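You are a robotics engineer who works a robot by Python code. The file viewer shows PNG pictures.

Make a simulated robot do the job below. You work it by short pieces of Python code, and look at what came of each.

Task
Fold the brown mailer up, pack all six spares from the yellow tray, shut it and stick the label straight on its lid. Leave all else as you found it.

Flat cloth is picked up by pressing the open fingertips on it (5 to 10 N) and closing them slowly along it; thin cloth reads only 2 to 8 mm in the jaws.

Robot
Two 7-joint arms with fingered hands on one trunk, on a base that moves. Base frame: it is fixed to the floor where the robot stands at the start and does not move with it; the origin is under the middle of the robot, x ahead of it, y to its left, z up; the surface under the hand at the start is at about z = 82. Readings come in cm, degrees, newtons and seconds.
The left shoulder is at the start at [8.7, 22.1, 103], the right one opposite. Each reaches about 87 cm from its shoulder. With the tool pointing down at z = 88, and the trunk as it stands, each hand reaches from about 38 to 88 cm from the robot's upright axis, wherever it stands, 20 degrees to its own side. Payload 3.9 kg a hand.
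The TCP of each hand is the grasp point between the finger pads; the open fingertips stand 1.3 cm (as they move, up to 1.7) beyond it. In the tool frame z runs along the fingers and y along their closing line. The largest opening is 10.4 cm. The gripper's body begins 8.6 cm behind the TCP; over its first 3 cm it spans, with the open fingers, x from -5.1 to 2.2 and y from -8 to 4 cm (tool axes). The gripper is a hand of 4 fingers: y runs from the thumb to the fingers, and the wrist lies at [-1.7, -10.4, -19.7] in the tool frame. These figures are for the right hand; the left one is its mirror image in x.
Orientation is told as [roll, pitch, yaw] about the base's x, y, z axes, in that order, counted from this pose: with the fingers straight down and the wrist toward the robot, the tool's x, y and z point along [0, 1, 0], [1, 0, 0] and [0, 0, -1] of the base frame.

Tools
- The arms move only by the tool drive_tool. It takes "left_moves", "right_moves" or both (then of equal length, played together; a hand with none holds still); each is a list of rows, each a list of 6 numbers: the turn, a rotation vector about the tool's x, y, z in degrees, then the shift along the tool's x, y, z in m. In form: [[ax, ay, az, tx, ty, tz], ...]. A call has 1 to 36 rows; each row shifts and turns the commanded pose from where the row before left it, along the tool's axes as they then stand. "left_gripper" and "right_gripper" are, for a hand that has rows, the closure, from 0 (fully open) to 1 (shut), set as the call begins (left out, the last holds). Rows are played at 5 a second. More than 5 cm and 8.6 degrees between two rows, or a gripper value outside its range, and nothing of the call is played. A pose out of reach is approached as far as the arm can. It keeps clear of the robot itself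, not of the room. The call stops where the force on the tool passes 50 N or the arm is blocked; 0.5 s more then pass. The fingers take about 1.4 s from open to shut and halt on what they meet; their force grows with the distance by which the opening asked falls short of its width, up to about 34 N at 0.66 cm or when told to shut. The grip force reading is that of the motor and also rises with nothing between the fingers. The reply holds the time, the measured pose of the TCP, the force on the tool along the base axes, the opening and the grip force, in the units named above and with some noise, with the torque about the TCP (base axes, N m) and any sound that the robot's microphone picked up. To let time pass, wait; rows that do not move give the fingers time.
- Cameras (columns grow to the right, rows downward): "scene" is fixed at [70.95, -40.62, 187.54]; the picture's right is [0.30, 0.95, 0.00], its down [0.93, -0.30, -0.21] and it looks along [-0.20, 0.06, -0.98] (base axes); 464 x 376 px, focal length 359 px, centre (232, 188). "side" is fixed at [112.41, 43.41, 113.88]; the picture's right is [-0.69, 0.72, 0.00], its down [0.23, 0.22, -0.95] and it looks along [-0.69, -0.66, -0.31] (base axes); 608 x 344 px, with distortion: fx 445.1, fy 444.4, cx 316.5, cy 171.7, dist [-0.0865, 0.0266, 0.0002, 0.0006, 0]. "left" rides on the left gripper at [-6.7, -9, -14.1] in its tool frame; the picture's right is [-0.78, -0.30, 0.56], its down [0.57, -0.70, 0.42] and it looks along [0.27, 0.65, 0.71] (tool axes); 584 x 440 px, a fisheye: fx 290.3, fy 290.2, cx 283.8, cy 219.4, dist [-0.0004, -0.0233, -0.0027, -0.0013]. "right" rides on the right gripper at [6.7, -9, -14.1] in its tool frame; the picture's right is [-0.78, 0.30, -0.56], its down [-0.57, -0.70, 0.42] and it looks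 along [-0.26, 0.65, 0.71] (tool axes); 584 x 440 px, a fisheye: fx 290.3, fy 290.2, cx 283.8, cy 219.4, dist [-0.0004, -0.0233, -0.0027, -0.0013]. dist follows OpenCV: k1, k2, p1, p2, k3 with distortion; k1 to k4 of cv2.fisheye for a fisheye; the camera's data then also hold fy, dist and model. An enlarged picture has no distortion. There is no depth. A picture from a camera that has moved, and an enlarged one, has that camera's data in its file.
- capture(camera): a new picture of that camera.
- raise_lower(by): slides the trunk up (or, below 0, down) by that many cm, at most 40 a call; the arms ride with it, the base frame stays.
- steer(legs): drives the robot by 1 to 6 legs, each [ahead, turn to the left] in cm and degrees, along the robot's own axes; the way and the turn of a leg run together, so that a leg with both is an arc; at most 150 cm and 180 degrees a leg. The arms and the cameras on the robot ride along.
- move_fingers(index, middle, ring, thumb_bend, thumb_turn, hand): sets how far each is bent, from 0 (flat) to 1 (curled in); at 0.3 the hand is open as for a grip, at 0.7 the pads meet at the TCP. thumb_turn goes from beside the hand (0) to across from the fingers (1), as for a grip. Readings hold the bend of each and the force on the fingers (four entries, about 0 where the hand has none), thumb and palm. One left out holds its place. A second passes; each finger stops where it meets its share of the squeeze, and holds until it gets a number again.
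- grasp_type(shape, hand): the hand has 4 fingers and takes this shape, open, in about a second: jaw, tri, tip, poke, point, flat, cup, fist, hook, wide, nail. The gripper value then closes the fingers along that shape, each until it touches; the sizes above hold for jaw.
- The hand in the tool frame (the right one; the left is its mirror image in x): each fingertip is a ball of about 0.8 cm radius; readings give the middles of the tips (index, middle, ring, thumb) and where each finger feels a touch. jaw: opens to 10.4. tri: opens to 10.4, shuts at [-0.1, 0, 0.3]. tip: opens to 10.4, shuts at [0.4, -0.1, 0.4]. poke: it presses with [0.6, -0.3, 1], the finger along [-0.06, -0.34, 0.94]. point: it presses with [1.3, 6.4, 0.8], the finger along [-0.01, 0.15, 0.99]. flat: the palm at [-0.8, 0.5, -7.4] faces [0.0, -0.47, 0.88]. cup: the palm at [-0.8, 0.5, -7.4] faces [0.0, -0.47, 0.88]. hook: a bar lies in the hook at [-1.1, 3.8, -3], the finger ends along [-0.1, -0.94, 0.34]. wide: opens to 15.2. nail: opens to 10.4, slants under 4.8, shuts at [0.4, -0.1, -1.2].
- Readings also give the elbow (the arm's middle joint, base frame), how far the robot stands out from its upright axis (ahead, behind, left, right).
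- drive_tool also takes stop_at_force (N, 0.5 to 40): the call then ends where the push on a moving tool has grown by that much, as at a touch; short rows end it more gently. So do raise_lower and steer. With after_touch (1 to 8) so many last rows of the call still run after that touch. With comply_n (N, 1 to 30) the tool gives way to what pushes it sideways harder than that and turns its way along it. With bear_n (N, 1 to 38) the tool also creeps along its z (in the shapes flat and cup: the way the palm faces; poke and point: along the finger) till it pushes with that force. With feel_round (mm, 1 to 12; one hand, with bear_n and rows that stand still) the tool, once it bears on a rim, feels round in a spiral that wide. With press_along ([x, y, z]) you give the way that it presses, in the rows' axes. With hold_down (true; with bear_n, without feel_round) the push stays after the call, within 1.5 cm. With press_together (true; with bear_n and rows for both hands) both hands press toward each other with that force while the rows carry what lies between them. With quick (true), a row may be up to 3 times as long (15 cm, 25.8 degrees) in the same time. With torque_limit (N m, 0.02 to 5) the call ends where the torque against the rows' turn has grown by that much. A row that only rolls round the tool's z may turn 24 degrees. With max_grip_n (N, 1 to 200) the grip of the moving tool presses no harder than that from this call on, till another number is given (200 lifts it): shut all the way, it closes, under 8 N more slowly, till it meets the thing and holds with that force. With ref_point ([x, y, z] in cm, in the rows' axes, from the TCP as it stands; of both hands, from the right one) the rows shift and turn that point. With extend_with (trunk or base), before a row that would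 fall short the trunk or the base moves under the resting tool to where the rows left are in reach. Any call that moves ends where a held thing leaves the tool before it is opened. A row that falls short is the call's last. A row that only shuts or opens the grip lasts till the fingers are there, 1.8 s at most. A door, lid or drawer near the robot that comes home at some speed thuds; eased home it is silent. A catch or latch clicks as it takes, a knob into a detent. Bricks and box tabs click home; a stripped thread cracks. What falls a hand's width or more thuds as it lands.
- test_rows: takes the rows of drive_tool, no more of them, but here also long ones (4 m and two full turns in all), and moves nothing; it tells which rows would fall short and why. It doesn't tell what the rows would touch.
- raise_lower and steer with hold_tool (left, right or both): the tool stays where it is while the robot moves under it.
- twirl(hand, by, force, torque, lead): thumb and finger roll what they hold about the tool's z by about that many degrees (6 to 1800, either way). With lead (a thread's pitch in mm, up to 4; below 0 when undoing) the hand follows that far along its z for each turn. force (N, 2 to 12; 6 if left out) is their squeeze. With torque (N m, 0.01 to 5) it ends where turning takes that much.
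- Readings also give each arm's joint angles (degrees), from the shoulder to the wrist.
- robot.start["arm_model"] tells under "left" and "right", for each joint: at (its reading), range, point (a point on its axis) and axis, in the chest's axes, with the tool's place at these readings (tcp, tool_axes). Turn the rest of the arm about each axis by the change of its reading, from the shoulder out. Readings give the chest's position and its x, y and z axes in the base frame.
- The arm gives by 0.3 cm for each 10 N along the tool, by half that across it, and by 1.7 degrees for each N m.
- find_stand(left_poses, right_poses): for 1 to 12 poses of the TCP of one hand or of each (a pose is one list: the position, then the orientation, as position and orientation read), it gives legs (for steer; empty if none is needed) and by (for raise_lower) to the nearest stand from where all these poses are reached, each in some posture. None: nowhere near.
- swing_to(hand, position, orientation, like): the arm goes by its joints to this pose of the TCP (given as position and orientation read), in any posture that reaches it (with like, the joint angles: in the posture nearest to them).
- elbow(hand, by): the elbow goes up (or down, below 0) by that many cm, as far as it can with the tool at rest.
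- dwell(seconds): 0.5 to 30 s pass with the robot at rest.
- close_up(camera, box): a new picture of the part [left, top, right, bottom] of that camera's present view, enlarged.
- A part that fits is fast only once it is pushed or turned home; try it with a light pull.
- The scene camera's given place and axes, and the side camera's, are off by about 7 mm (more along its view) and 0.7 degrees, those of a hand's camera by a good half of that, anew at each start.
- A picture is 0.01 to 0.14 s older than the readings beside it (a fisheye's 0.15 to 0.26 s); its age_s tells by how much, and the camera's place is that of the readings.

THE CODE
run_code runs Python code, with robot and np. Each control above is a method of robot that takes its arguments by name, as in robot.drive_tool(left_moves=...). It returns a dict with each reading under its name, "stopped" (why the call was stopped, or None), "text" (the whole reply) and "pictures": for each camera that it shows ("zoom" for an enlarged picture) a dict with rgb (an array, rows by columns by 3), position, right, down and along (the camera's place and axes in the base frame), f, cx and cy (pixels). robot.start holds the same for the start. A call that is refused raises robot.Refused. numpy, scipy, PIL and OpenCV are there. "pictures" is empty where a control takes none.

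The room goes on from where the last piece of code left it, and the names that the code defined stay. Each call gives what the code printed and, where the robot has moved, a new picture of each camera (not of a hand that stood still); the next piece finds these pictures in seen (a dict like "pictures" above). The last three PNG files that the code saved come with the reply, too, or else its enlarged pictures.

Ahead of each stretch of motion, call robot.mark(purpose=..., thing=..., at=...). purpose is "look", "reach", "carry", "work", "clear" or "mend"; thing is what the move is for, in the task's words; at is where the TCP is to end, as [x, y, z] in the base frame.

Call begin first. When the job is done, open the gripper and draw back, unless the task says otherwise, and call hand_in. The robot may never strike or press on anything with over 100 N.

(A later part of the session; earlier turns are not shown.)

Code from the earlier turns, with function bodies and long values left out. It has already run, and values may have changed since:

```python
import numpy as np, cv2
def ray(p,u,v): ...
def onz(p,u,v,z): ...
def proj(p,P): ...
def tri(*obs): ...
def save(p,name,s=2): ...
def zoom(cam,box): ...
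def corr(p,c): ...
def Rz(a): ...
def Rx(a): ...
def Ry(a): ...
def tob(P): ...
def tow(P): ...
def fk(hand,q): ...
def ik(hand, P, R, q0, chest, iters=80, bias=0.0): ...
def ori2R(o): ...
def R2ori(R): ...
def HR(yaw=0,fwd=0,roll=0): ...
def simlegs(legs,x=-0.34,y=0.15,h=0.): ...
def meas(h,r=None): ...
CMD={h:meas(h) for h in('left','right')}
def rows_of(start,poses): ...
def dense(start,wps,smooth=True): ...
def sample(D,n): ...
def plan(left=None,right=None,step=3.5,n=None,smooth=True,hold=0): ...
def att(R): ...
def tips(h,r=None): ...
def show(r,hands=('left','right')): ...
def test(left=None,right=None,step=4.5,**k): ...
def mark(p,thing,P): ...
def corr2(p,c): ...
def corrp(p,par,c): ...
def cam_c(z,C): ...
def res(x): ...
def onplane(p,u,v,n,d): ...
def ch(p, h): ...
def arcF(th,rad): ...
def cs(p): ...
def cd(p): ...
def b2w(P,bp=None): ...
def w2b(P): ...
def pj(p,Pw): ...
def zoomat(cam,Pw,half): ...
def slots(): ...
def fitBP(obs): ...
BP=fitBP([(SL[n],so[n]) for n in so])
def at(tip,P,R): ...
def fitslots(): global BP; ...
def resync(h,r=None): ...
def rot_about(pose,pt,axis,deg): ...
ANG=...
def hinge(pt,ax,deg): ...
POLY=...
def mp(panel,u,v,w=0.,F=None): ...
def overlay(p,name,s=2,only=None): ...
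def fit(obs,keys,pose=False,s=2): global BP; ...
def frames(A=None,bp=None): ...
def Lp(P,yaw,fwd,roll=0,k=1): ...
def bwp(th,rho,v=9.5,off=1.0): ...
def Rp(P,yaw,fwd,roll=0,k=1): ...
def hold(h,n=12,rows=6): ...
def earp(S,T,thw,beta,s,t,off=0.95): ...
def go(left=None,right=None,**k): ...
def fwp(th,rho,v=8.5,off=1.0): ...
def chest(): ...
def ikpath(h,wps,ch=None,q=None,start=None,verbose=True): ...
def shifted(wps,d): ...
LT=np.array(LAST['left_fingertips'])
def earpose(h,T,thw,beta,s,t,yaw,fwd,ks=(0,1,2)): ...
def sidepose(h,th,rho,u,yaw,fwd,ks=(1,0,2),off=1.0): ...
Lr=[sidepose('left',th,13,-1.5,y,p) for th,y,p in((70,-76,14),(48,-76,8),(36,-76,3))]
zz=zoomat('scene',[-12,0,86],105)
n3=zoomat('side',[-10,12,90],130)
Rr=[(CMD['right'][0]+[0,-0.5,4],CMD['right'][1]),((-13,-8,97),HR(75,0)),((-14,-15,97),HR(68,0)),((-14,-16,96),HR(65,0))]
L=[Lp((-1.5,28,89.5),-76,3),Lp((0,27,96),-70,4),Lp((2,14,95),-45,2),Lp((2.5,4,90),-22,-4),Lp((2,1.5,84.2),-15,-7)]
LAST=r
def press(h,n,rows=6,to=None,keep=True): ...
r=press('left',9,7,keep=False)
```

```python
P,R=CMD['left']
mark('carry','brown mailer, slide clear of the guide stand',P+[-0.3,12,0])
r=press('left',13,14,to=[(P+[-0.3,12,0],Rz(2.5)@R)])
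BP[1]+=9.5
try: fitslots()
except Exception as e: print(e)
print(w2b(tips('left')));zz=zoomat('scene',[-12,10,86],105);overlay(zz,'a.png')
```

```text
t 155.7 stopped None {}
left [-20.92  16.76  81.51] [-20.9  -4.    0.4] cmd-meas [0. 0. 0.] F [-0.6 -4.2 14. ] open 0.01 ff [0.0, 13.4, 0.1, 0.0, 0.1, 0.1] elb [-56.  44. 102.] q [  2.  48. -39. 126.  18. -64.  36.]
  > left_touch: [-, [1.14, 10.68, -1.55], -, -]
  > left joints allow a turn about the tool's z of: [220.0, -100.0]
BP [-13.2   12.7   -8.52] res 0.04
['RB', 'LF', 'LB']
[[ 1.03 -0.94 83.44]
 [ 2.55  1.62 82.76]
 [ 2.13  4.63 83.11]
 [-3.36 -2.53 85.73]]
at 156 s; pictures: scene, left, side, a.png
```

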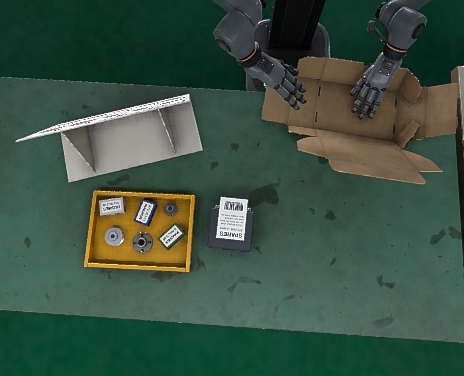

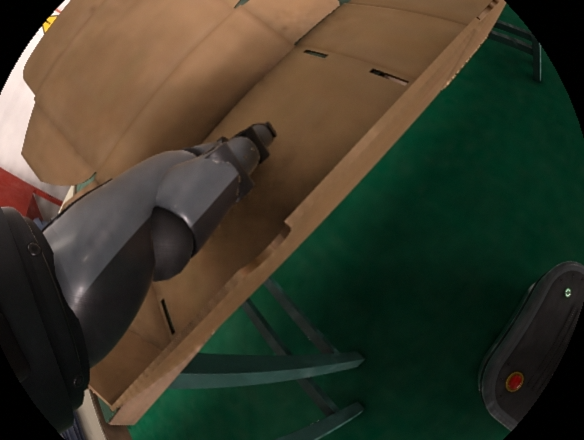

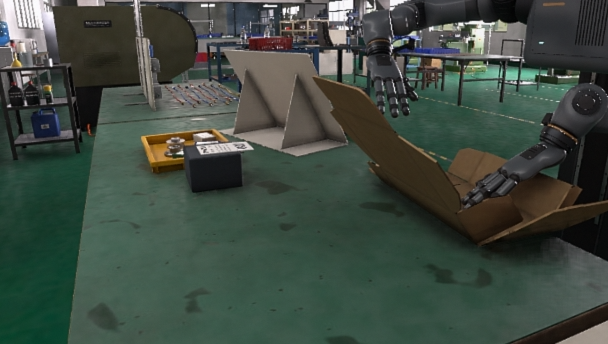

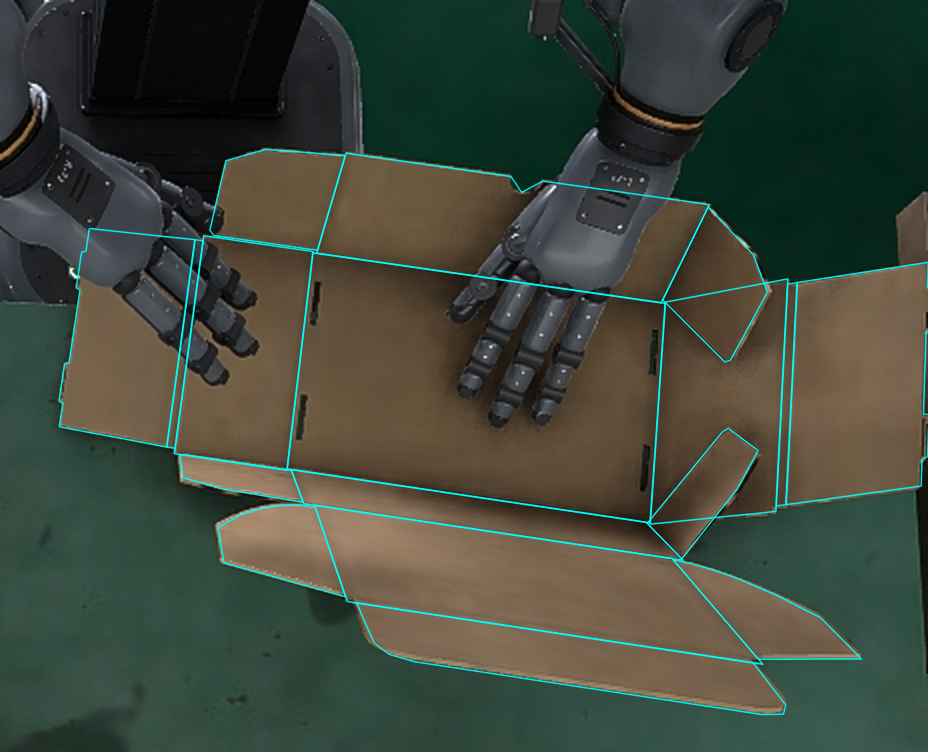

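```python
SB=np.array([-18,-40.5,82.]);ST=np.array([-3.2,-36.9,108.3]);SD=np.array([10.65,-40.3,0])
SPTS=np.array([SB+a*(ST-SB)+b*SD for a in np.linspace(0,1,25) for b in np.linspace(0,1,35)])
def standclear(wps,h='right',ch=None,q=None,start=None):
    ch=ch or chest(); q=np.array(LAST[h+'_joint angles']) if q is None else q
    D=dense(start or CMD[h],wps); out=[]
    for P,R in sample(D,max(2,int(D[0]/3))):
        q,e,er,pts=ik(h,P,R,q,ch)
        sp=[(pts[3]+(pts[5]-pts[3])*a,5.5) for a in np.linspace(0,1,8)]+[(pts[1]+(pts[3]-pts[1])*a,6.5) for a in(.5,.75,1)]+[(P+R@np.array(c),r_) for c,r_ in(((-1.7,-7,-15),4.5),((-1.5,-2,-10),4.5),((-1.5,3,-6),4.2),((6.7,-9,-14),3))]
        out.append(min(np.linalg.norm(SPTS-c,axis=1).min()-r_ for c,r_ in sp))
    return np.round(out,1)
RT=np.array(LAST['right_fingertips']);print(RT)
def earpose(h,T,thw,beta,s,t,yaw,fwd,ks=(0,1,2),extra=0):
    S=1 if h=='left' else -1; TT=LT if h=='left' else RT; R=HR(yaw+BP[2],fwd)
    c=earp(S,T,thw,beta,s,t,0); o=earp(S,T,thw,beta,s,t,1)-c; e=earp(S,T,thw,beta,s+1,t,0)-c; a=earp(S,T,thw,beta,s,t+1,0)-c
    rel=(TT[list(ks)]-TT[ks[0]])@R.T@Rz(BP[2])
    lead=max(-r@o for r in rel if s+r@e<8.3 and t+r@a<7.8)
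    return at(TT[ks[0]],b2w(c+o*(0.95+lead+extra)),R)
pre=[Rp((8,-21.5,93),62,3,k=0),Rp((13.5,-22.5,88),60,5,k=0),Rp((14.3,-22,85),60,5,k=0),Rp((13.2,-18.7,84.6),70,5,k=0)]
E=[earpose('right',1,56,8,6,3.4,76,4),earpose('right',1,58,35,6.4,2.8,82,3),earpose('right',1,55,62,7.2,2.0,88,2),earpose('right',1,52,88,5.9,3.2,92,0,ks=(1,0,2)),earpose('right',1,48,108,6.2,3.2,95,0,ks=(1,0,2)),earpose('right',1,45,126,6.5,3.2,98,0,ks=(1,0,2))]
for P,R in pre+E: print(w2b(P+RT@R.T).round(1).tolist())
print(standclear(pre+E)); test(right=pre+E)
```

```text
[[ 1.63  9.29 -1.96]
 [-1.08 10.58 -1.91]
 [-3.92  9.73 -2.43]
 [ 4.16  5.62 -4.71]]
[[8.0, -21.5, 93.0], [11.0, -21.6, 93.0], [13.1, -23.7, 93.5], [4.0, -23.7, 95.6]]
[[13.5, -22.5, 88.0], [16.5, -22.7, 88.1], [18.5, -24.9, 88.5], [9.4, -24.6, 90.4]]
[[14.3, -22.0, 85.0], [17.3, -22.2, 85.1], [19.3, -24.4, 85.5], [10.2, -24.1, 87.4]]
[[13.2, -18.7, 84.6], [16.2, -18.4, 84.7], [18.6, -20.2, 85.1], [9.5, -21.5, 87.0]]
[[10.5, -18.6, 84.9], [13.4, -18.0, 84.9], [16.0, -19.6, 85.4], [7.1, -21.8, 87.4]]
[[7.5, -18.4, 86.1], [10.4, -17.5, 86.1], [13.1, -18.7, 86.5], [4.5, -21.8, 88.6]]
[[4.8, -16.8, 87.2], [7.5, -15.6, 87.2], [10.3, -16.6, 87.7], [2.1, -20.5, 89.8]]
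[[3.2, -15.1, 88.3], [5.8, -13.7, 88.3], [8.7, -14.5, 88.8], [0.8, -18.9, 91.1]]
[[3.4, -13.1, 88.7], [6.0, -11.6, 88.7], [8.9, -12.2, 89.2], [1.2, -17.0, 91.5]]
[[3.9, -11.7, 88.8], [6.4, -10.0, 88.8], [9.3, -10.5, 89.3], [1.9, -15.7, 91.6]]
[12.4 11.3  9.2  6.4  4.6  4.   4.7  4.8  5.2  6.2  8.4 10.7 11.7]
every row is in reach
right fingertips at the last pose, as now bent (base frame): [[35.7, -0.7, 88.9], [38.7, -0.4, 88.8], [41.1, -2.2, 89.3], [32.2, -3.4, 91.6]]
at 156 s; pictures: scene, side
```

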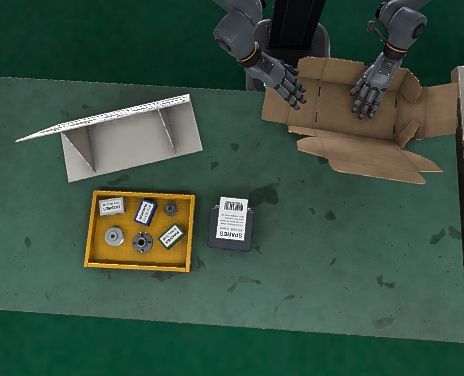

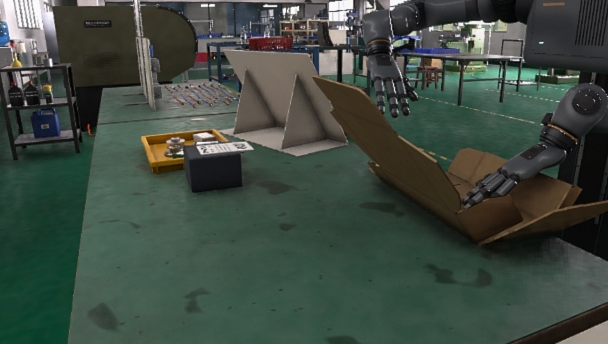

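```python
RT=LT*[-1,1,1]
pre=[Rp((8,-21.7,93),62,3,k=0),Rp((13.5,-22.5,88),60,5,k=0),Rp((14.3,-22,85),60,5,k=0),Rp((13.2,-18.7,84.8),70,5,k=0)]
E=[earpose('right',1,56,8,6,3.6,76,4),earpose('right',1,58,35,6.4,3.0,82,3),earpose('right',1,55,62,7.2,2.2,88,2),earpose('right',1,52,88,5.9,3.2,92,0,ks=(1,0,2)),earpose('right',1,48,108,6.2,3.2,95,0,ks=(1,0,2)),earpose('right',1,45,128,6.5,3.2,98,0,ks=(1,0,2))]
mark('work','brown mailer, hold the base',CMD['left'][0])
r=robot.move_fingers(index=0.10,ring=0.08,hand='left');LAST=r
r=press('left',15,4)
CMD['right']=meas('right')
mark('reach','brown mailer, right back ear',pre[-1][0])
r=go(right=pre,step=2.8)
mark('work','brown mailer, fold right back ear in',E[-1][0])
r=go(right=E,step=1.8,hold=2)
ANG.update(bw=46,eRB=128);zz=zoomat('scene',[-10,6,86],80);overlay(zz,'a.png',only=['bw','eRB','base'])
```

```text
t 157.7 stopped None {}
left [-20.71  16.48  81.67] [-20.8  -3.4   0.1] cmd-meas [0. 0. 0.] F [ 3.  -5.2 16.7] open 3.67 ff [5.6, 10.4, 0.1, 0.1, 0.0, 0.0] elb [-56.  44. 102.] q [  2.  48. -39. 126.  18. -63.  36.]
  > left_mean force: [1.11, -6.05, 15.78]
  > left_touch: [[-1.57, 8.9, -1.04], [1.19, 10.42, -1.16], -, -]
  > right_mean force: [0.06, -0.01, 0.13]
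  > left joints allow a turn about the tool's z of: [220.0, -100.0]
t 160.0 stopped None {}
right [ -5.81 -16.87  81.48] [61.2  5.   0.2] cmd-meas [-0.09  0.18  0.09] F [-0.5  0.6  0.6] open 0.0 ff [0.0, 0.1, 0.1, 0.0, 0.0, 0.0] elb [-41. -41. 110.] q [ 42.  55. -56.  88.  92. -42. -37.]
  > left_touch: [[-1.61, 8.85, -1.08], [1.12, 10.4, -1.2], -, -]
  > right joints allow a turn about the tool's z of: [210.0, -70.0]
t 163.6 stopped None {}
right [-9.5  -8.72 86.81] [89.1  0.2  0.2] cmd-meas [-0.11  0.23  0.09] F [-0.7 -0.5 -0.9] open 9.6 ff [0.0, 0.0, 0.9, 0.1, 0.0, 0.1] elb [-37. -38. 112.] q [ 52.  49. -57.  90.  97. -61. -51.]
  > left_mean force: [2.17, -4.65, 16.04]
  > left_touch: [[-1.52, 8.5, -0.75], [1.13, 10.09, -0.95], -, -]
  > right_mean force: [-0.68, -0.8, 0.39]
  > right_touch: [-, -, [-4.36, 10.68, -2.53], -]
  > right joints allow a turn about the tool's z of: [150.0, -130.0]
at 164 s; pictures: scene, right, left, side, a.png
```

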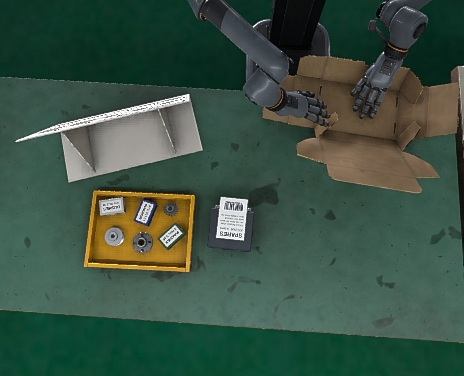

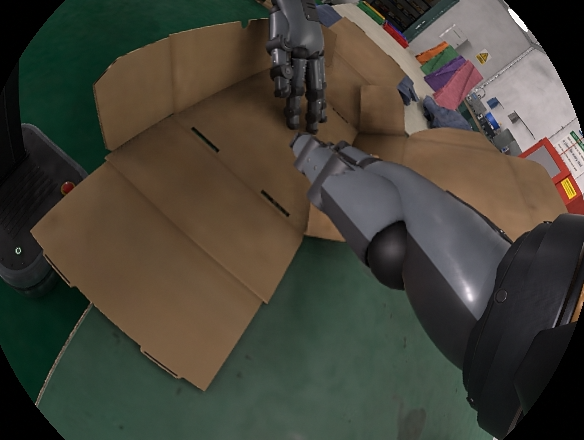

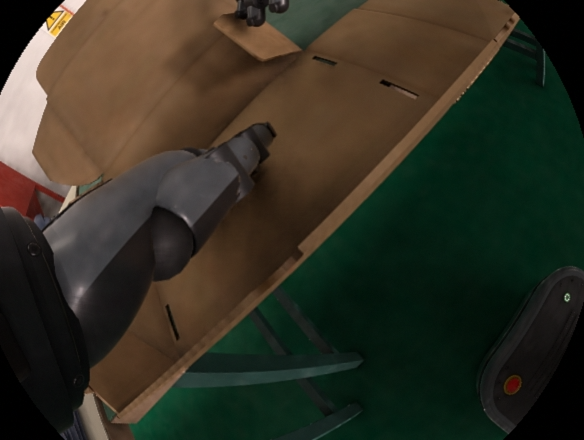

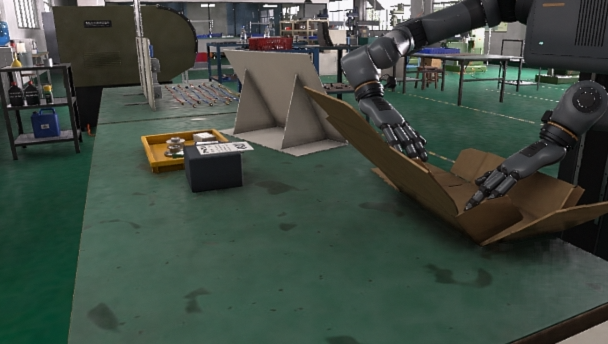

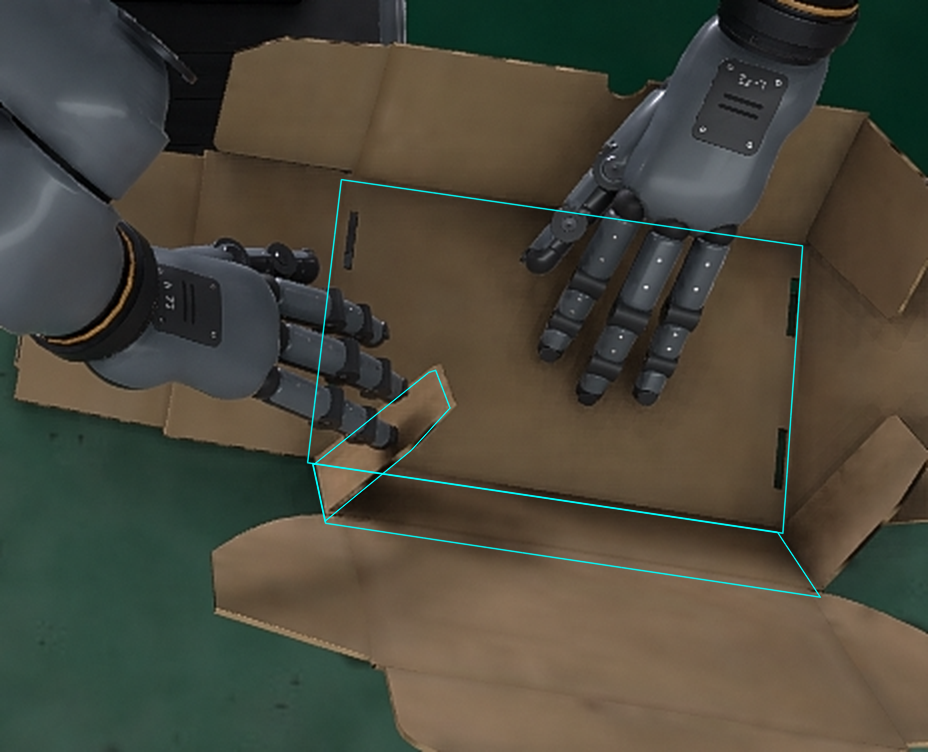

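```python
fit([(zz,351,241,'base',-4.48,-12.24),(zz,793,307,'base',-4.48,12.24),(zz,780,459,'base',4.48,12.24),(zz,394,44,'fw',-16.33,-12.57),(zz,866,115,'fw',-16.33,12.57)],['fw'],pose=True)
pre=[Rp((4.5,-14,88.8),95,0),Rp((3,-20.5,90),85,4),Rp((-7,-23,90.5),70,14),Rp((-14.5,-21,88),60,20,k=0),Rp((-16.3,-16,84.3),56,20,k=0)]
E=[earpose('right',-1,w,b,s,t,y,p) for w,b,s,t,y,p in((66,10,4.4,4.6,52,16),(66,38,4.8,4.8,48,10),(63,64,5.3,4.8,46,5),(60,90,5.6,4.8,45,3),(57,110,5.8,4.8,45,3),(54,128,6,4.8,45,3))]
for P,R in pre+E: print(w2b(P+RT@R.T).round(1).tolist())
print(standclear(pre+E)); test(right=pre+E)
```

```text
{'fw': 60.5} [-13.45  13.03  -8.99] res [-0.03 -0.03 -0.03  0.04  0.05  0.01 -0.1  -0.    0.1  -0.03]
[[1.8, -15.1, 89.3], [4.5, -14.0, 88.8], [7.4, -14.5, 89.2], [-0.4, -19.3, 91.6]]
[[0.2, -21.2, 90.4], [3.0, -20.5, 90.0], [5.7, -21.5, 90.4], [-2.7, -25.0, 92.4]]
[[-9.9, -23.0, 90.8], [-7.0, -23.0, 90.5], [-4.6, -24.7, 90.7], [-13.8, -26.2, 92.0]]
[[-14.5, -21.0, 88.0], [-11.6, -21.5, 87.8], [-9.6, -23.6, 88.0], [-18.9, -23.6, 88.8]]
[[-16.3, -16.0, 84.3], [-13.4, -16.7, 84.1], [-11.6, -19.0, 84.3], [-20.9, -18.3, 85.1]]
[[-12.5, -17.5, 85.4], [-9.7, -18.4, 85.1], [-8.0, -20.8, 85.3], [-17.2, -19.4, 86.4]]
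[[-9.2, -17.6, 87.1], [-6.5, -18.8, 86.7], [-5.0, -21.2, 87.0], [-14.0, -19.1, 88.6]]
[[-6.8, -15.7, 88.4], [-4.1, -17.0, 88.0], [-2.6, -19.5, 88.3], [-11.5, -16.9, 90.3]]
[[-6.0, -13.5, 89.1], [-3.4, -14.8, 88.6], [-2.0, -17.3, 89.0], [-10.7, -14.6, 91.1]]
[[-6.3, -11.5, 89.3], [-3.6, -12.8, 88.9], [-2.2, -15.3, 89.2], [-10.9, -12.5, 91.4]]
[[-7.0, -9.6, 89.2], [-4.4, -10.9, 88.7], [-2.9, -13.4, 89.1], [-11.7, -10.7, 91.2]]
[11.2 10.3  9.  10.1 12.7 15.9 18.8 21.3 23.9 26.2 28.5 30.6 29.9 28.3 27.9 28.8 31.1 34. ]
every row is in reach
right fingertips at the last pose, as now bent (base frame): [[26.8, 6.5, 89.1], [28.6, 4.2, 88.7], [28.7, 1.3, 89.2], [22.2, 7.7, 91.3]]
at 164 s; pictures: scene, side
```

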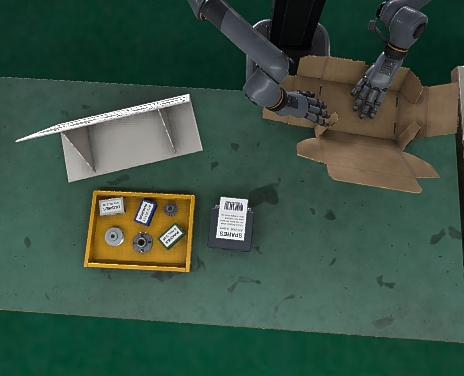

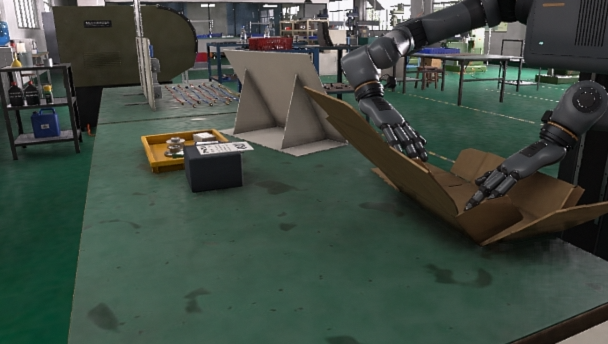

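```python
import inspect
mark('reach','right front ear of the mailer',pre[-1][0]); r=go(right=pre,step=3)
mark('work','right front ear of the mailer',E[-1][0]); r=go(right=E,step=1.8,hold=2)
z=zoomat('scene',b2w([0,0,83]),75); save(z,'a.png',1.5)
z2=zoomat('side',b2w([0,0,85]),150); save(z2,'b.png',1.5)
```

```text
t 166.7 stopped None {}
right [-36.23  -7.29  78.74] [46.5 20.   0. ] cmd-meas [-0.14 -0.02  0.04] F [ 0.7 -0.2  1.2] open 9.6 ff [0.0, 1.4, 0.0, 0.0, 0.0, 0.1] elb [-74. -40. 104.] q [-33.  47. -41. 133.   8. -20.   1.]
  > left_touch: [[-1.5, 8.43, -0.7], [1.09, 10.18, -0.81], -, -]
  > right_touch: [-, [-0.6, 10.49, -1.54], -, -]
  > right joints allow a turn about the tool's z of: [40.0, -80.0]
t 169.8 stopped None {}
right [-28.33  -2.72  86.34] [34.9  3.  -0.6] cmd-meas [-0.16  0.47 -0.09] F [ -8.  -15.1   2.3] open 9.6 ff [24.4, 9.0, 5.9, 0.0, 0.0, 0.1] elb [-61. -34.  96.] q [ -5.  30. -48. 136.   2. -71.  21.]
  > left_mean force: [10.25, 7.51, 17.62]
  > left_touch: [[-1.51, 8.12, -0.4], [1.12, 9.74, -0.47], -, [-1.9, -1.21, -7.35]]
  > right_mean force: [-13.34, -12.98, 1.4]
  > right_touch: [[1.1, 9.01, -0.81], [-1.08, 9.3, -3.03], [-3.86, 9.49, -2.51], -]
  > right joints allow a turn about the tool's z of: [70.0, -250.0]
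at 170 s; pictures: scene, right, left, side, a.png, b.png
```

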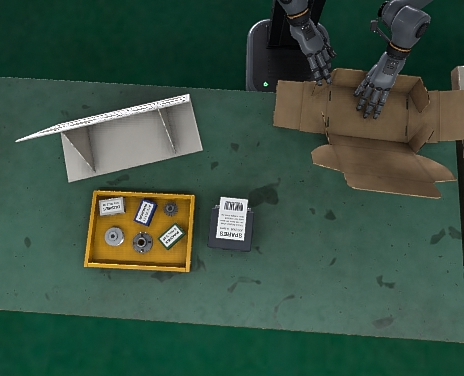

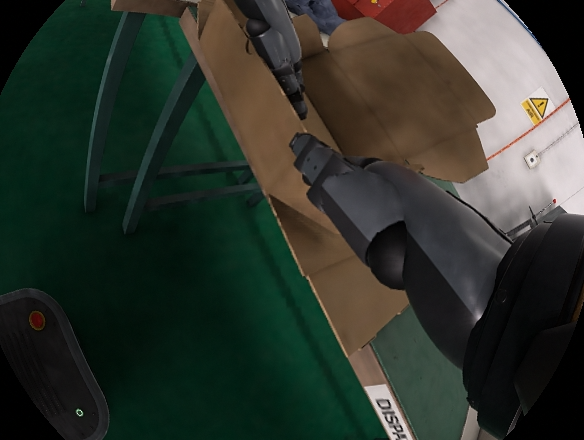

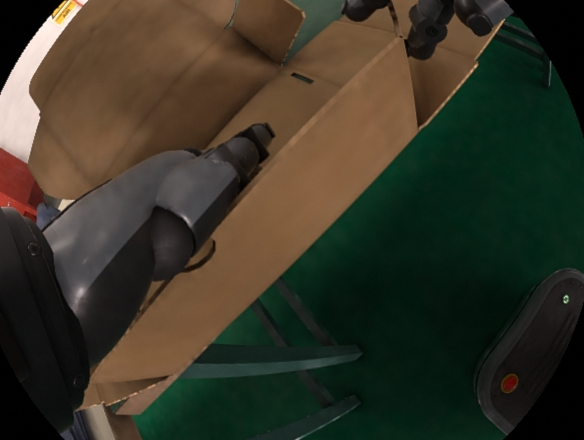

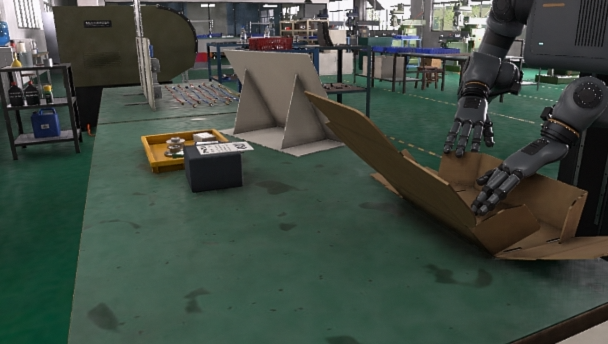

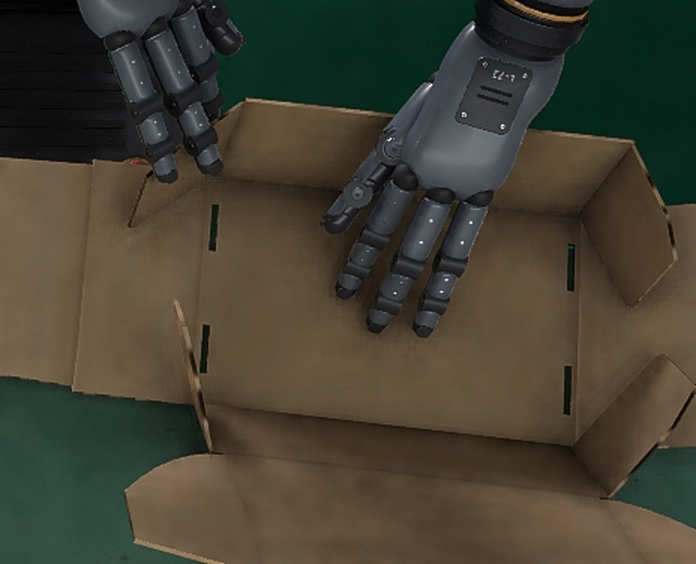

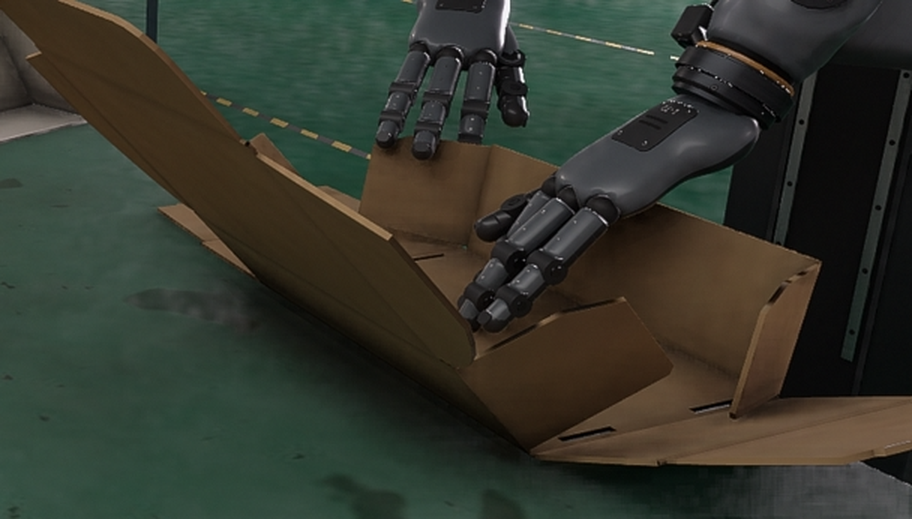

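```python
print(LAST['text'])
print('R tips box',np.round([w2b(t) for t in tips('right')],1)); print('L tips box',np.round([w2b(t) for t in tips('left')],1))
za=zoomat('scene',b2w([-7,-13,86]),35); save(za,'a.png',1.5)
zb=zoomat('side',b2w([-7,-12,87]),60); save(zb,'b.png',1.5)
zc=zoomat('left',b2w([-7,-12,87]),90); save(zc,'c.png',1.5)
```

```text
t: 169.8
left_position: [31.82, 18.1, 82.52]
left_orientation: [0.1, 4.6, -36.6]
left_ft_force: [10.3, 7.6, 16.8]
left_mean force: [10.25, 7.51, 17.62]
left_still pressing with: 15
left_torque: [-0.8, -0.54, 0.76]
left_opening: 3.68
left_gripper_force: 9.2
left_shape: fingers
left_bend: [0.13, 0.07, 0.0, 0.35, 0.0]
left_finger forces: [7.4, 6.0, 0.0, 0.0, 5.2, 0.0]
left_fingertips: [[-1.45, 8.04, -0.91], [1.14, 9.69, -1.07], [3.85, 9.59, -2.2], [-4.13, 5.59, -4.71]]
left_touch: [[-1.51, 8.12, -0.4], [1.12, 9.74, -0.47], -, [-1.9, -1.21, -7.35]]
left_joint angles: [2.3, 48.4, -37.6, 126.4, 19.1, -66.4, 37.3]
left_elbow: [7.58, 54.41, 101.72]
right_position: [18.14, 1.7, 86.34]
right_orientation: [-0.6, -3.0, 16.6]
right_ft_force: [-12.3, -11.8, 2.3]
right_mean force: [-13.34, -12.98, 1.4]
right_torque: [-0.15, -0.31, -0.37]
right_opening: 9.6
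right_gripper_force: 0.0
right_shape: flat
right_bend: [0.13, 0.0, 0.0, 0.7, 0.0]
right_finger forces: [24.4, 9.0, 5.9, 0.0, 0.0, 0.1]
right_fingertips: [[1.49, 8.29, -1.11], [-1.06, 10.9, -2.36], [-3.87, 10.0, -2.7], [4.16, 5.62, -4.71]]
right_touch: [[1.1, 9.01, -0.81], [-1.08, 9.3, -3.03], [-3.86, 9.49, -2.51], -]
right_joint angles: [-5.0, 30.4, -48.0, 136.0, 2.2, -71.4, 21.2]
right_elbow: [-22.51, -17.86, 96.06]
right joints allow a turn about the tool's z of: [70.0, -250.0]
trunk travel left (down, up): [-67.3, 26.7]
robot x, y, heading: [-16.31, 17.19, -19.2]
stands out: [57.2, 23.7, 50.3, 42.8]
chest position: [-16.93, 17.36, 121.93]
chest axes: [[0.944, -0.3301, 0.0022], [0.3301, 0.944, 0.0016], [-0.0026, -0.0008, 1.0]]
R tips box [[ -7.4 -11.1  87.9]
 [ -3.8 -11.2  89.3]
 [ -2.5 -13.8  89.6]
 [-11.3 -11.1  91.3]]
L tips box [[ 0.1  0.2 82.8]
 [ 2.2  2.5 82.8]
 [ 2.6  5.2 84. ]
 [-2.4 -2.1 86.8]]
at 170 s; pictures: a.png, b.png, c.png
```

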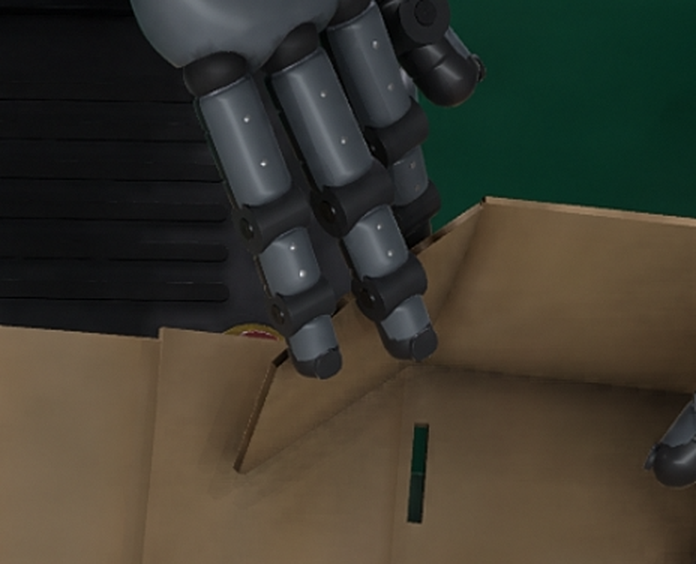

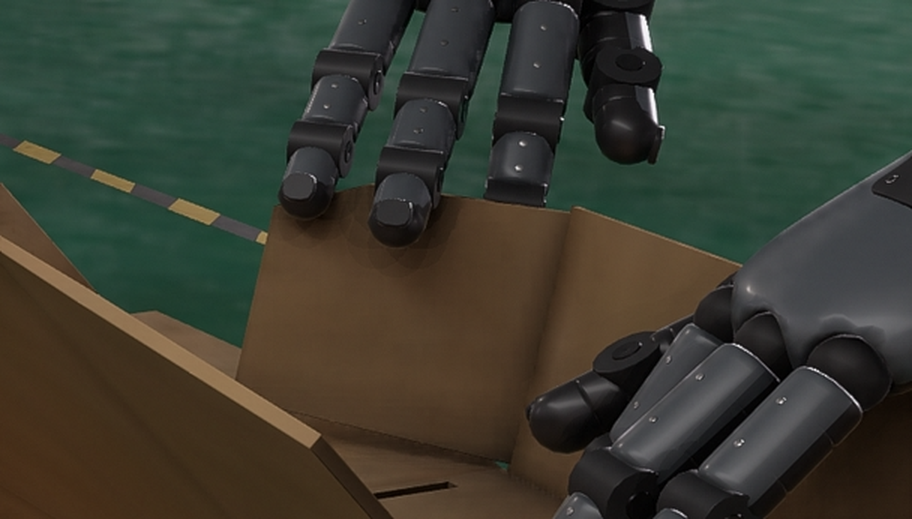

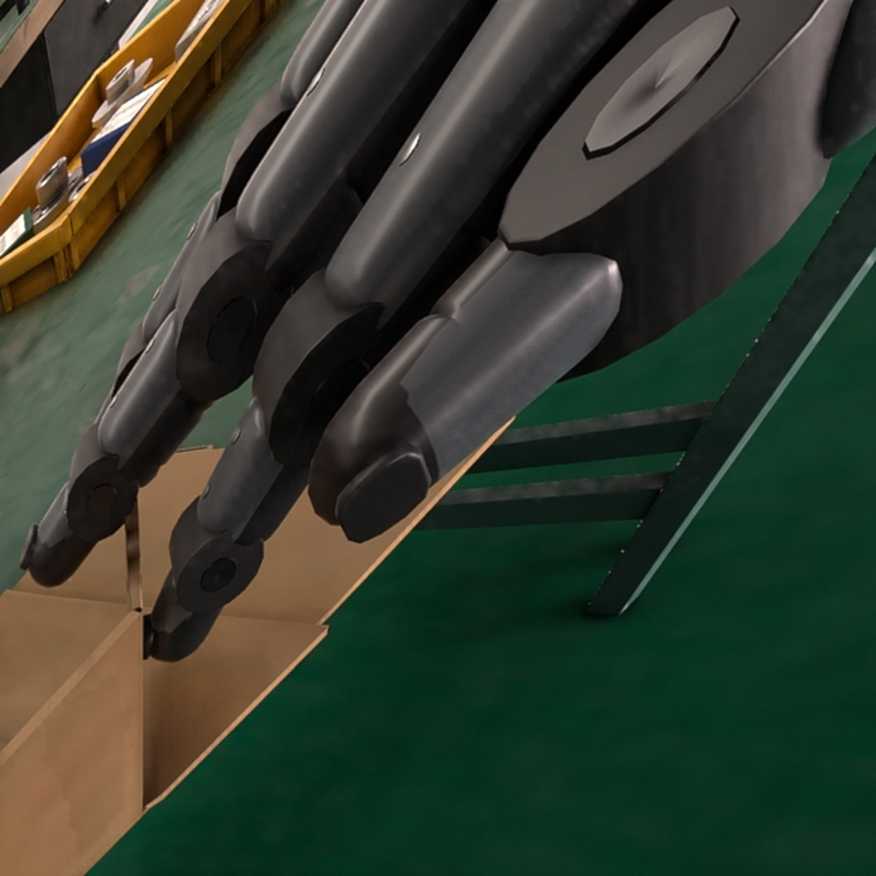

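```python
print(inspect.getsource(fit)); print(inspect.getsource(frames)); print(POLY)
fitslots(); print(BP)
print('R tips box',np.round([w2b(t) for t in tips('right')],1)); print('L tips box',np.round([w2b(t) for t in tips('left')],1))
z=zoomat('scene',b2w([0,0,83]),75); z2=zoomat('side',b2w([0,0,85]),150)
ANG.update(fw=78,eRF=42,eRB=64,bw=50)
overlay(z,'a.png'); overlay(z2,'b.png')
```

```text
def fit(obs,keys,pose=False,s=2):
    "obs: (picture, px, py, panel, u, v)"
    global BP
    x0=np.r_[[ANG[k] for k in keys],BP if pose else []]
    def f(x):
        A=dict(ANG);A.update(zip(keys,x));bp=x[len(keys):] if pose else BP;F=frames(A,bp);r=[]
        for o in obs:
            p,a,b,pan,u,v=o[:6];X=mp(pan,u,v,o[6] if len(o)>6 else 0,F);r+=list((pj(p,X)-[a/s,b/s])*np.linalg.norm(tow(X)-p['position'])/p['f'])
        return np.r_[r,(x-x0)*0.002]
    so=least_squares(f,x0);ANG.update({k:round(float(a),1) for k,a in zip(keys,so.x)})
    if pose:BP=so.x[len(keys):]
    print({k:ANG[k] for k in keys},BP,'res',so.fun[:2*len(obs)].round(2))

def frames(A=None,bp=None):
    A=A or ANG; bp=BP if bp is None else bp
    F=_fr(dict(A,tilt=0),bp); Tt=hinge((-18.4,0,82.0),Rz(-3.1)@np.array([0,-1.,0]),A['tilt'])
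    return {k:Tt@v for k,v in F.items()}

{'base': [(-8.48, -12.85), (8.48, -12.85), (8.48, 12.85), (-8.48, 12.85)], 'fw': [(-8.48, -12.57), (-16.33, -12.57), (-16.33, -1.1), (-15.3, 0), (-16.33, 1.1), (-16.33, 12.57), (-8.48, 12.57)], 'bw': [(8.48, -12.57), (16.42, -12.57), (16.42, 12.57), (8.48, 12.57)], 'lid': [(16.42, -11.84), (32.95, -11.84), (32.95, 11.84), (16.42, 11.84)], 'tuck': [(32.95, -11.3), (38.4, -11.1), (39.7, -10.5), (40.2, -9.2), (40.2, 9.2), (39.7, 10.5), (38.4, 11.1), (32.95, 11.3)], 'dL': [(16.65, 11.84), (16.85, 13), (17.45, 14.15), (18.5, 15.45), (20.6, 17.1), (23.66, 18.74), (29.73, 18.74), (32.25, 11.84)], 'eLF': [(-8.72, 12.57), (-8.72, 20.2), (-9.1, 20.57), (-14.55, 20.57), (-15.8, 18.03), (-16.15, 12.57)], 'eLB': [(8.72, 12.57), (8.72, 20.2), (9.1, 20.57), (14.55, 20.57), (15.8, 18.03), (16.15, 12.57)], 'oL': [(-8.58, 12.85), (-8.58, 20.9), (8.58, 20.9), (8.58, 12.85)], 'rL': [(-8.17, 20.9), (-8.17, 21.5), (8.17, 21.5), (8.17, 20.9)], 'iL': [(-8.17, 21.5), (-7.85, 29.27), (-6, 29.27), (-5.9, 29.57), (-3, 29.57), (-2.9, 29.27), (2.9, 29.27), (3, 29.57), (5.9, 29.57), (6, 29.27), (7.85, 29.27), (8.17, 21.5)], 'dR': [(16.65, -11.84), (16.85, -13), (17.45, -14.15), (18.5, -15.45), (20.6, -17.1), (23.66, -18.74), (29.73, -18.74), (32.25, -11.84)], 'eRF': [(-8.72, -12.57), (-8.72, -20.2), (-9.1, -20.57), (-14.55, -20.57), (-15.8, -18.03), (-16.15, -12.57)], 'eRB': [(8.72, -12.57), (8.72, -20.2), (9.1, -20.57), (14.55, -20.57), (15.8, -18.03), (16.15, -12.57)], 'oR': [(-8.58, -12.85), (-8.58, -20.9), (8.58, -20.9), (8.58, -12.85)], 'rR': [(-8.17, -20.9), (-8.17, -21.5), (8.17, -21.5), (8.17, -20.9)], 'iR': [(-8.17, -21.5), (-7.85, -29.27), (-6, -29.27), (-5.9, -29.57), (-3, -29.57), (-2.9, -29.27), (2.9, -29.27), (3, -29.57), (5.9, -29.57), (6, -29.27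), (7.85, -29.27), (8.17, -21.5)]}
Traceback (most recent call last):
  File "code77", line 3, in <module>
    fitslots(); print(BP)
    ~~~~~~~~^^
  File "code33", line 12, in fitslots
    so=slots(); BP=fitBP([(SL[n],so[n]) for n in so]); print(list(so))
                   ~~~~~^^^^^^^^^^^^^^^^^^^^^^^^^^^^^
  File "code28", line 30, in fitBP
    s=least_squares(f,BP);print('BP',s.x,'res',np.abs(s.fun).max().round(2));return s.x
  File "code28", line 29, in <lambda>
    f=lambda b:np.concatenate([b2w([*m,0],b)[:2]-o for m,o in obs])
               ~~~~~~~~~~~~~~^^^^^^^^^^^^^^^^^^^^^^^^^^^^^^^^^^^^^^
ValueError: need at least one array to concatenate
at 170 s; pictures: 304_zoom.png, 305_zoom.png, 306_zoom.png
```

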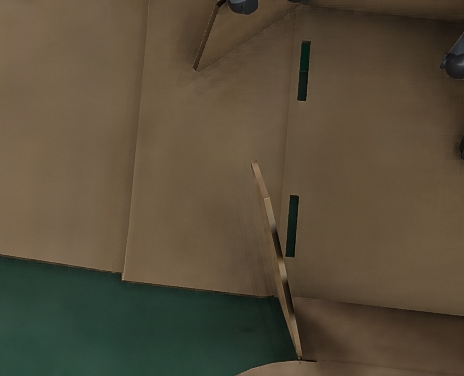

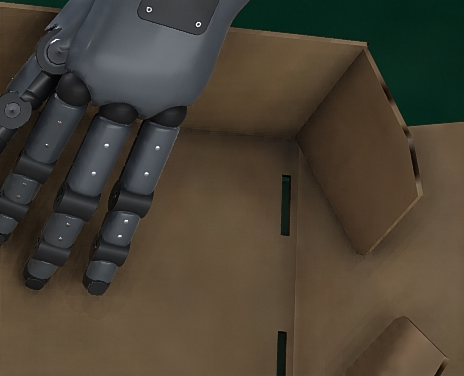

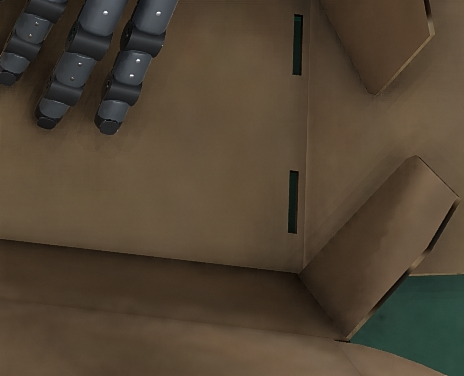

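```python
z=zoomat('scene',b2w([0,0,83]),75); z2=zoomat('side',b2w([0,0,85]),150)
k=2/1.5
obs=[(z,214*k,227*k,'base',-4.48,-12.24),(z,205*k,348*k,'base',4.48,-12.24),(z,571*k,267*k,'base',-4.48,12.24),(z,567*k,390*k,'base',4.48,12.24)]
fit(obs,[],pose=True)
fitslots(); print(BP)
print('R tips box',np.round([w2b(t) for t in tips('right')],1)); print('L tips box',np.round([w2b(t) for t in tips('left')],1))
ANG.update(fw=70,eRF=42,eRB=64,bw=50)
fit([(z,246*k,99*k,'fw',-16.33,-12.57),(z,634*k,142*k,'fw',-16.33,12.57),(z2,493*k,146*k,'fw',-16.33,-12.57),(z2,820*k,262*k,'fw',-16.33,12.57),(z,129*k,226*k,'eRF',-8.72,-20.4),(z,213*k,452*k,'bw',16.42,-12.57),(z,609*k,498*k,'bw',16.42,12.57),(z,176*k,299*k,'eRB',8.72,-20.4)],['fw','eRF','bw','eRB'])
overlay(z,'a.png'); overlay(z2,'b.png')
```

```text
{} [-12.21  16.32  -6.59] res [-0.01 -0.01  0.   -0.   -0.03  0.02  0.03 -0.01]
BP [-12.18  16.29  -6.51] res 0.04
['RF', 'RB', 'LF', 'LB']
[-12.18  16.29  -6.51]
R tips box [[ -8.7 -14.2  87.9]
 [ -5.1 -14.4  89.3]
 [ -4.  -17.1  89.6]
 [-12.7 -14.   91.3]]
L tips box [[-0.7 -3.2 82.8]
 [ 1.4 -1.  82.8]
 [ 2.   1.7 84. ]
 [-3.4 -5.4 86.8]]
{'fw': 81.1, 'eRF': 43.1, 'bw': 46.3, 'eRB': 67.5} [-12.18  16.29  -6.51] res [-0.05 -0.02  0.01 -0.03  0.01 -0.22  0.01 -0.12 -0.08  0.08 -0.    0.06  0.22  0.09 -0.04 -0.15]
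at 170 s; pictures: a.png, b.png
```

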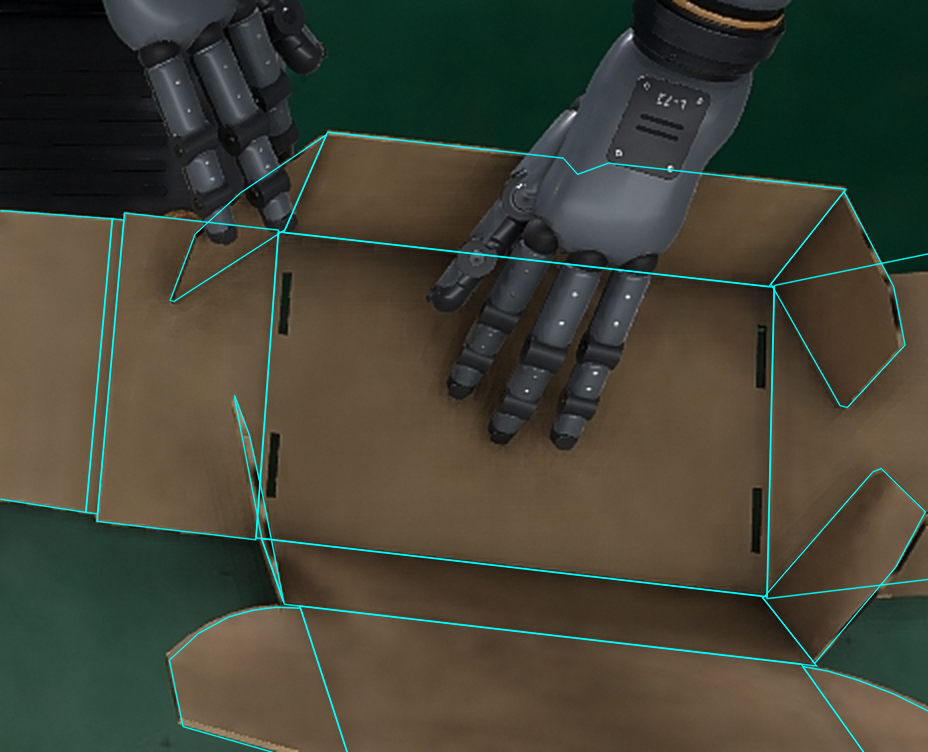

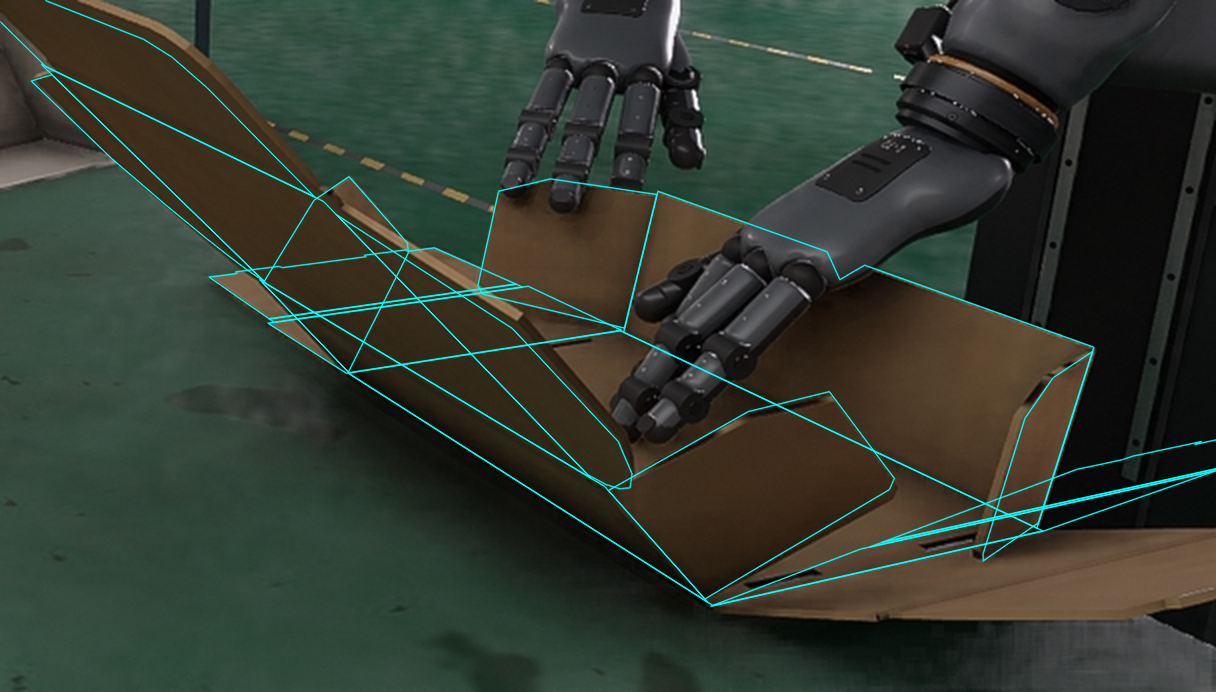

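```python
resync('right')
wp=[Rp([-7.3,-16.6,90.3],42,5), Rp([-10.5,-19.6,90.2],42,10), Rp([-12.3,-20.2,87.6],40,16)]
test(right=wp,step=2.5)
mark('mend','right front ear of the mailer',wp[-1][0]); r=go(right=wp,step=2.0,hold=1)
fitslots()
print('R tips box',np.round([w2b(t) for t in tips('right')],1)); print('L tips box',np.round([w2b(t) for t in tips('left')],1))
z=zoomat('scene',b2w([0,0,83]),75); z2=zoomat('side',b2w([0,0,85]),150)
ANG.update(fw=60,eRF=22)
overlay(z,'a.png'); overlay(z2,'b.png')
```

```text
every row is in reach
right fingertips at the last pose, as now bent (base frame): [[17.2, 3.8, 86.2], [20.1, 1.9, 88.2], [19.9, -1.1, 88.2], [13.2, 5.4, 89.0]]
t 172.3 stopped stopped in row 4 (left hand): the held thing left the tool; the commanded pose is now the measured one {}
right [-30.83  -4.55  87.59] [35.8  6.1  0.1] cmd-meas [0. 0. 0.] F [ 0.2 -0.5  0.4] open 0.03 ff [0.1, 0.0, 0.0, 0.0, 0.0, 0.0] elb [-47. -46. 114.] q [ 37.  70. -88. 144.  -5. -53.  73.]
  > left_touch: [[-1.51, 8.11, -0.35], [1.14, 9.68, -0.52], -, -]
  > right joints allow a turn about the tool's z of: [70.0, -70.0]
  > stopped in row 4 (left hand): the held thing left the tool; the commanded pose is now the measured one
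BP [-12.13  16.37  -6.08] res 0.02
['RF', 'RB', 'LF', 'LB']
R tips box [[-10.5 -15.2  91.3]
 [ -8.1 -16.8  90.4]
 [ -6.8 -19.4  91. ]
 [-15.4 -16.3  92.9]]
L tips box [[-1.  -3.4 82.9]
 [ 1.2 -1.2 82.9]
 [ 1.8  1.4 84.1]
 [-3.7 -5.6 86.9]]
at 172 s; pictures: scene, right, side, a.png, b.png
```

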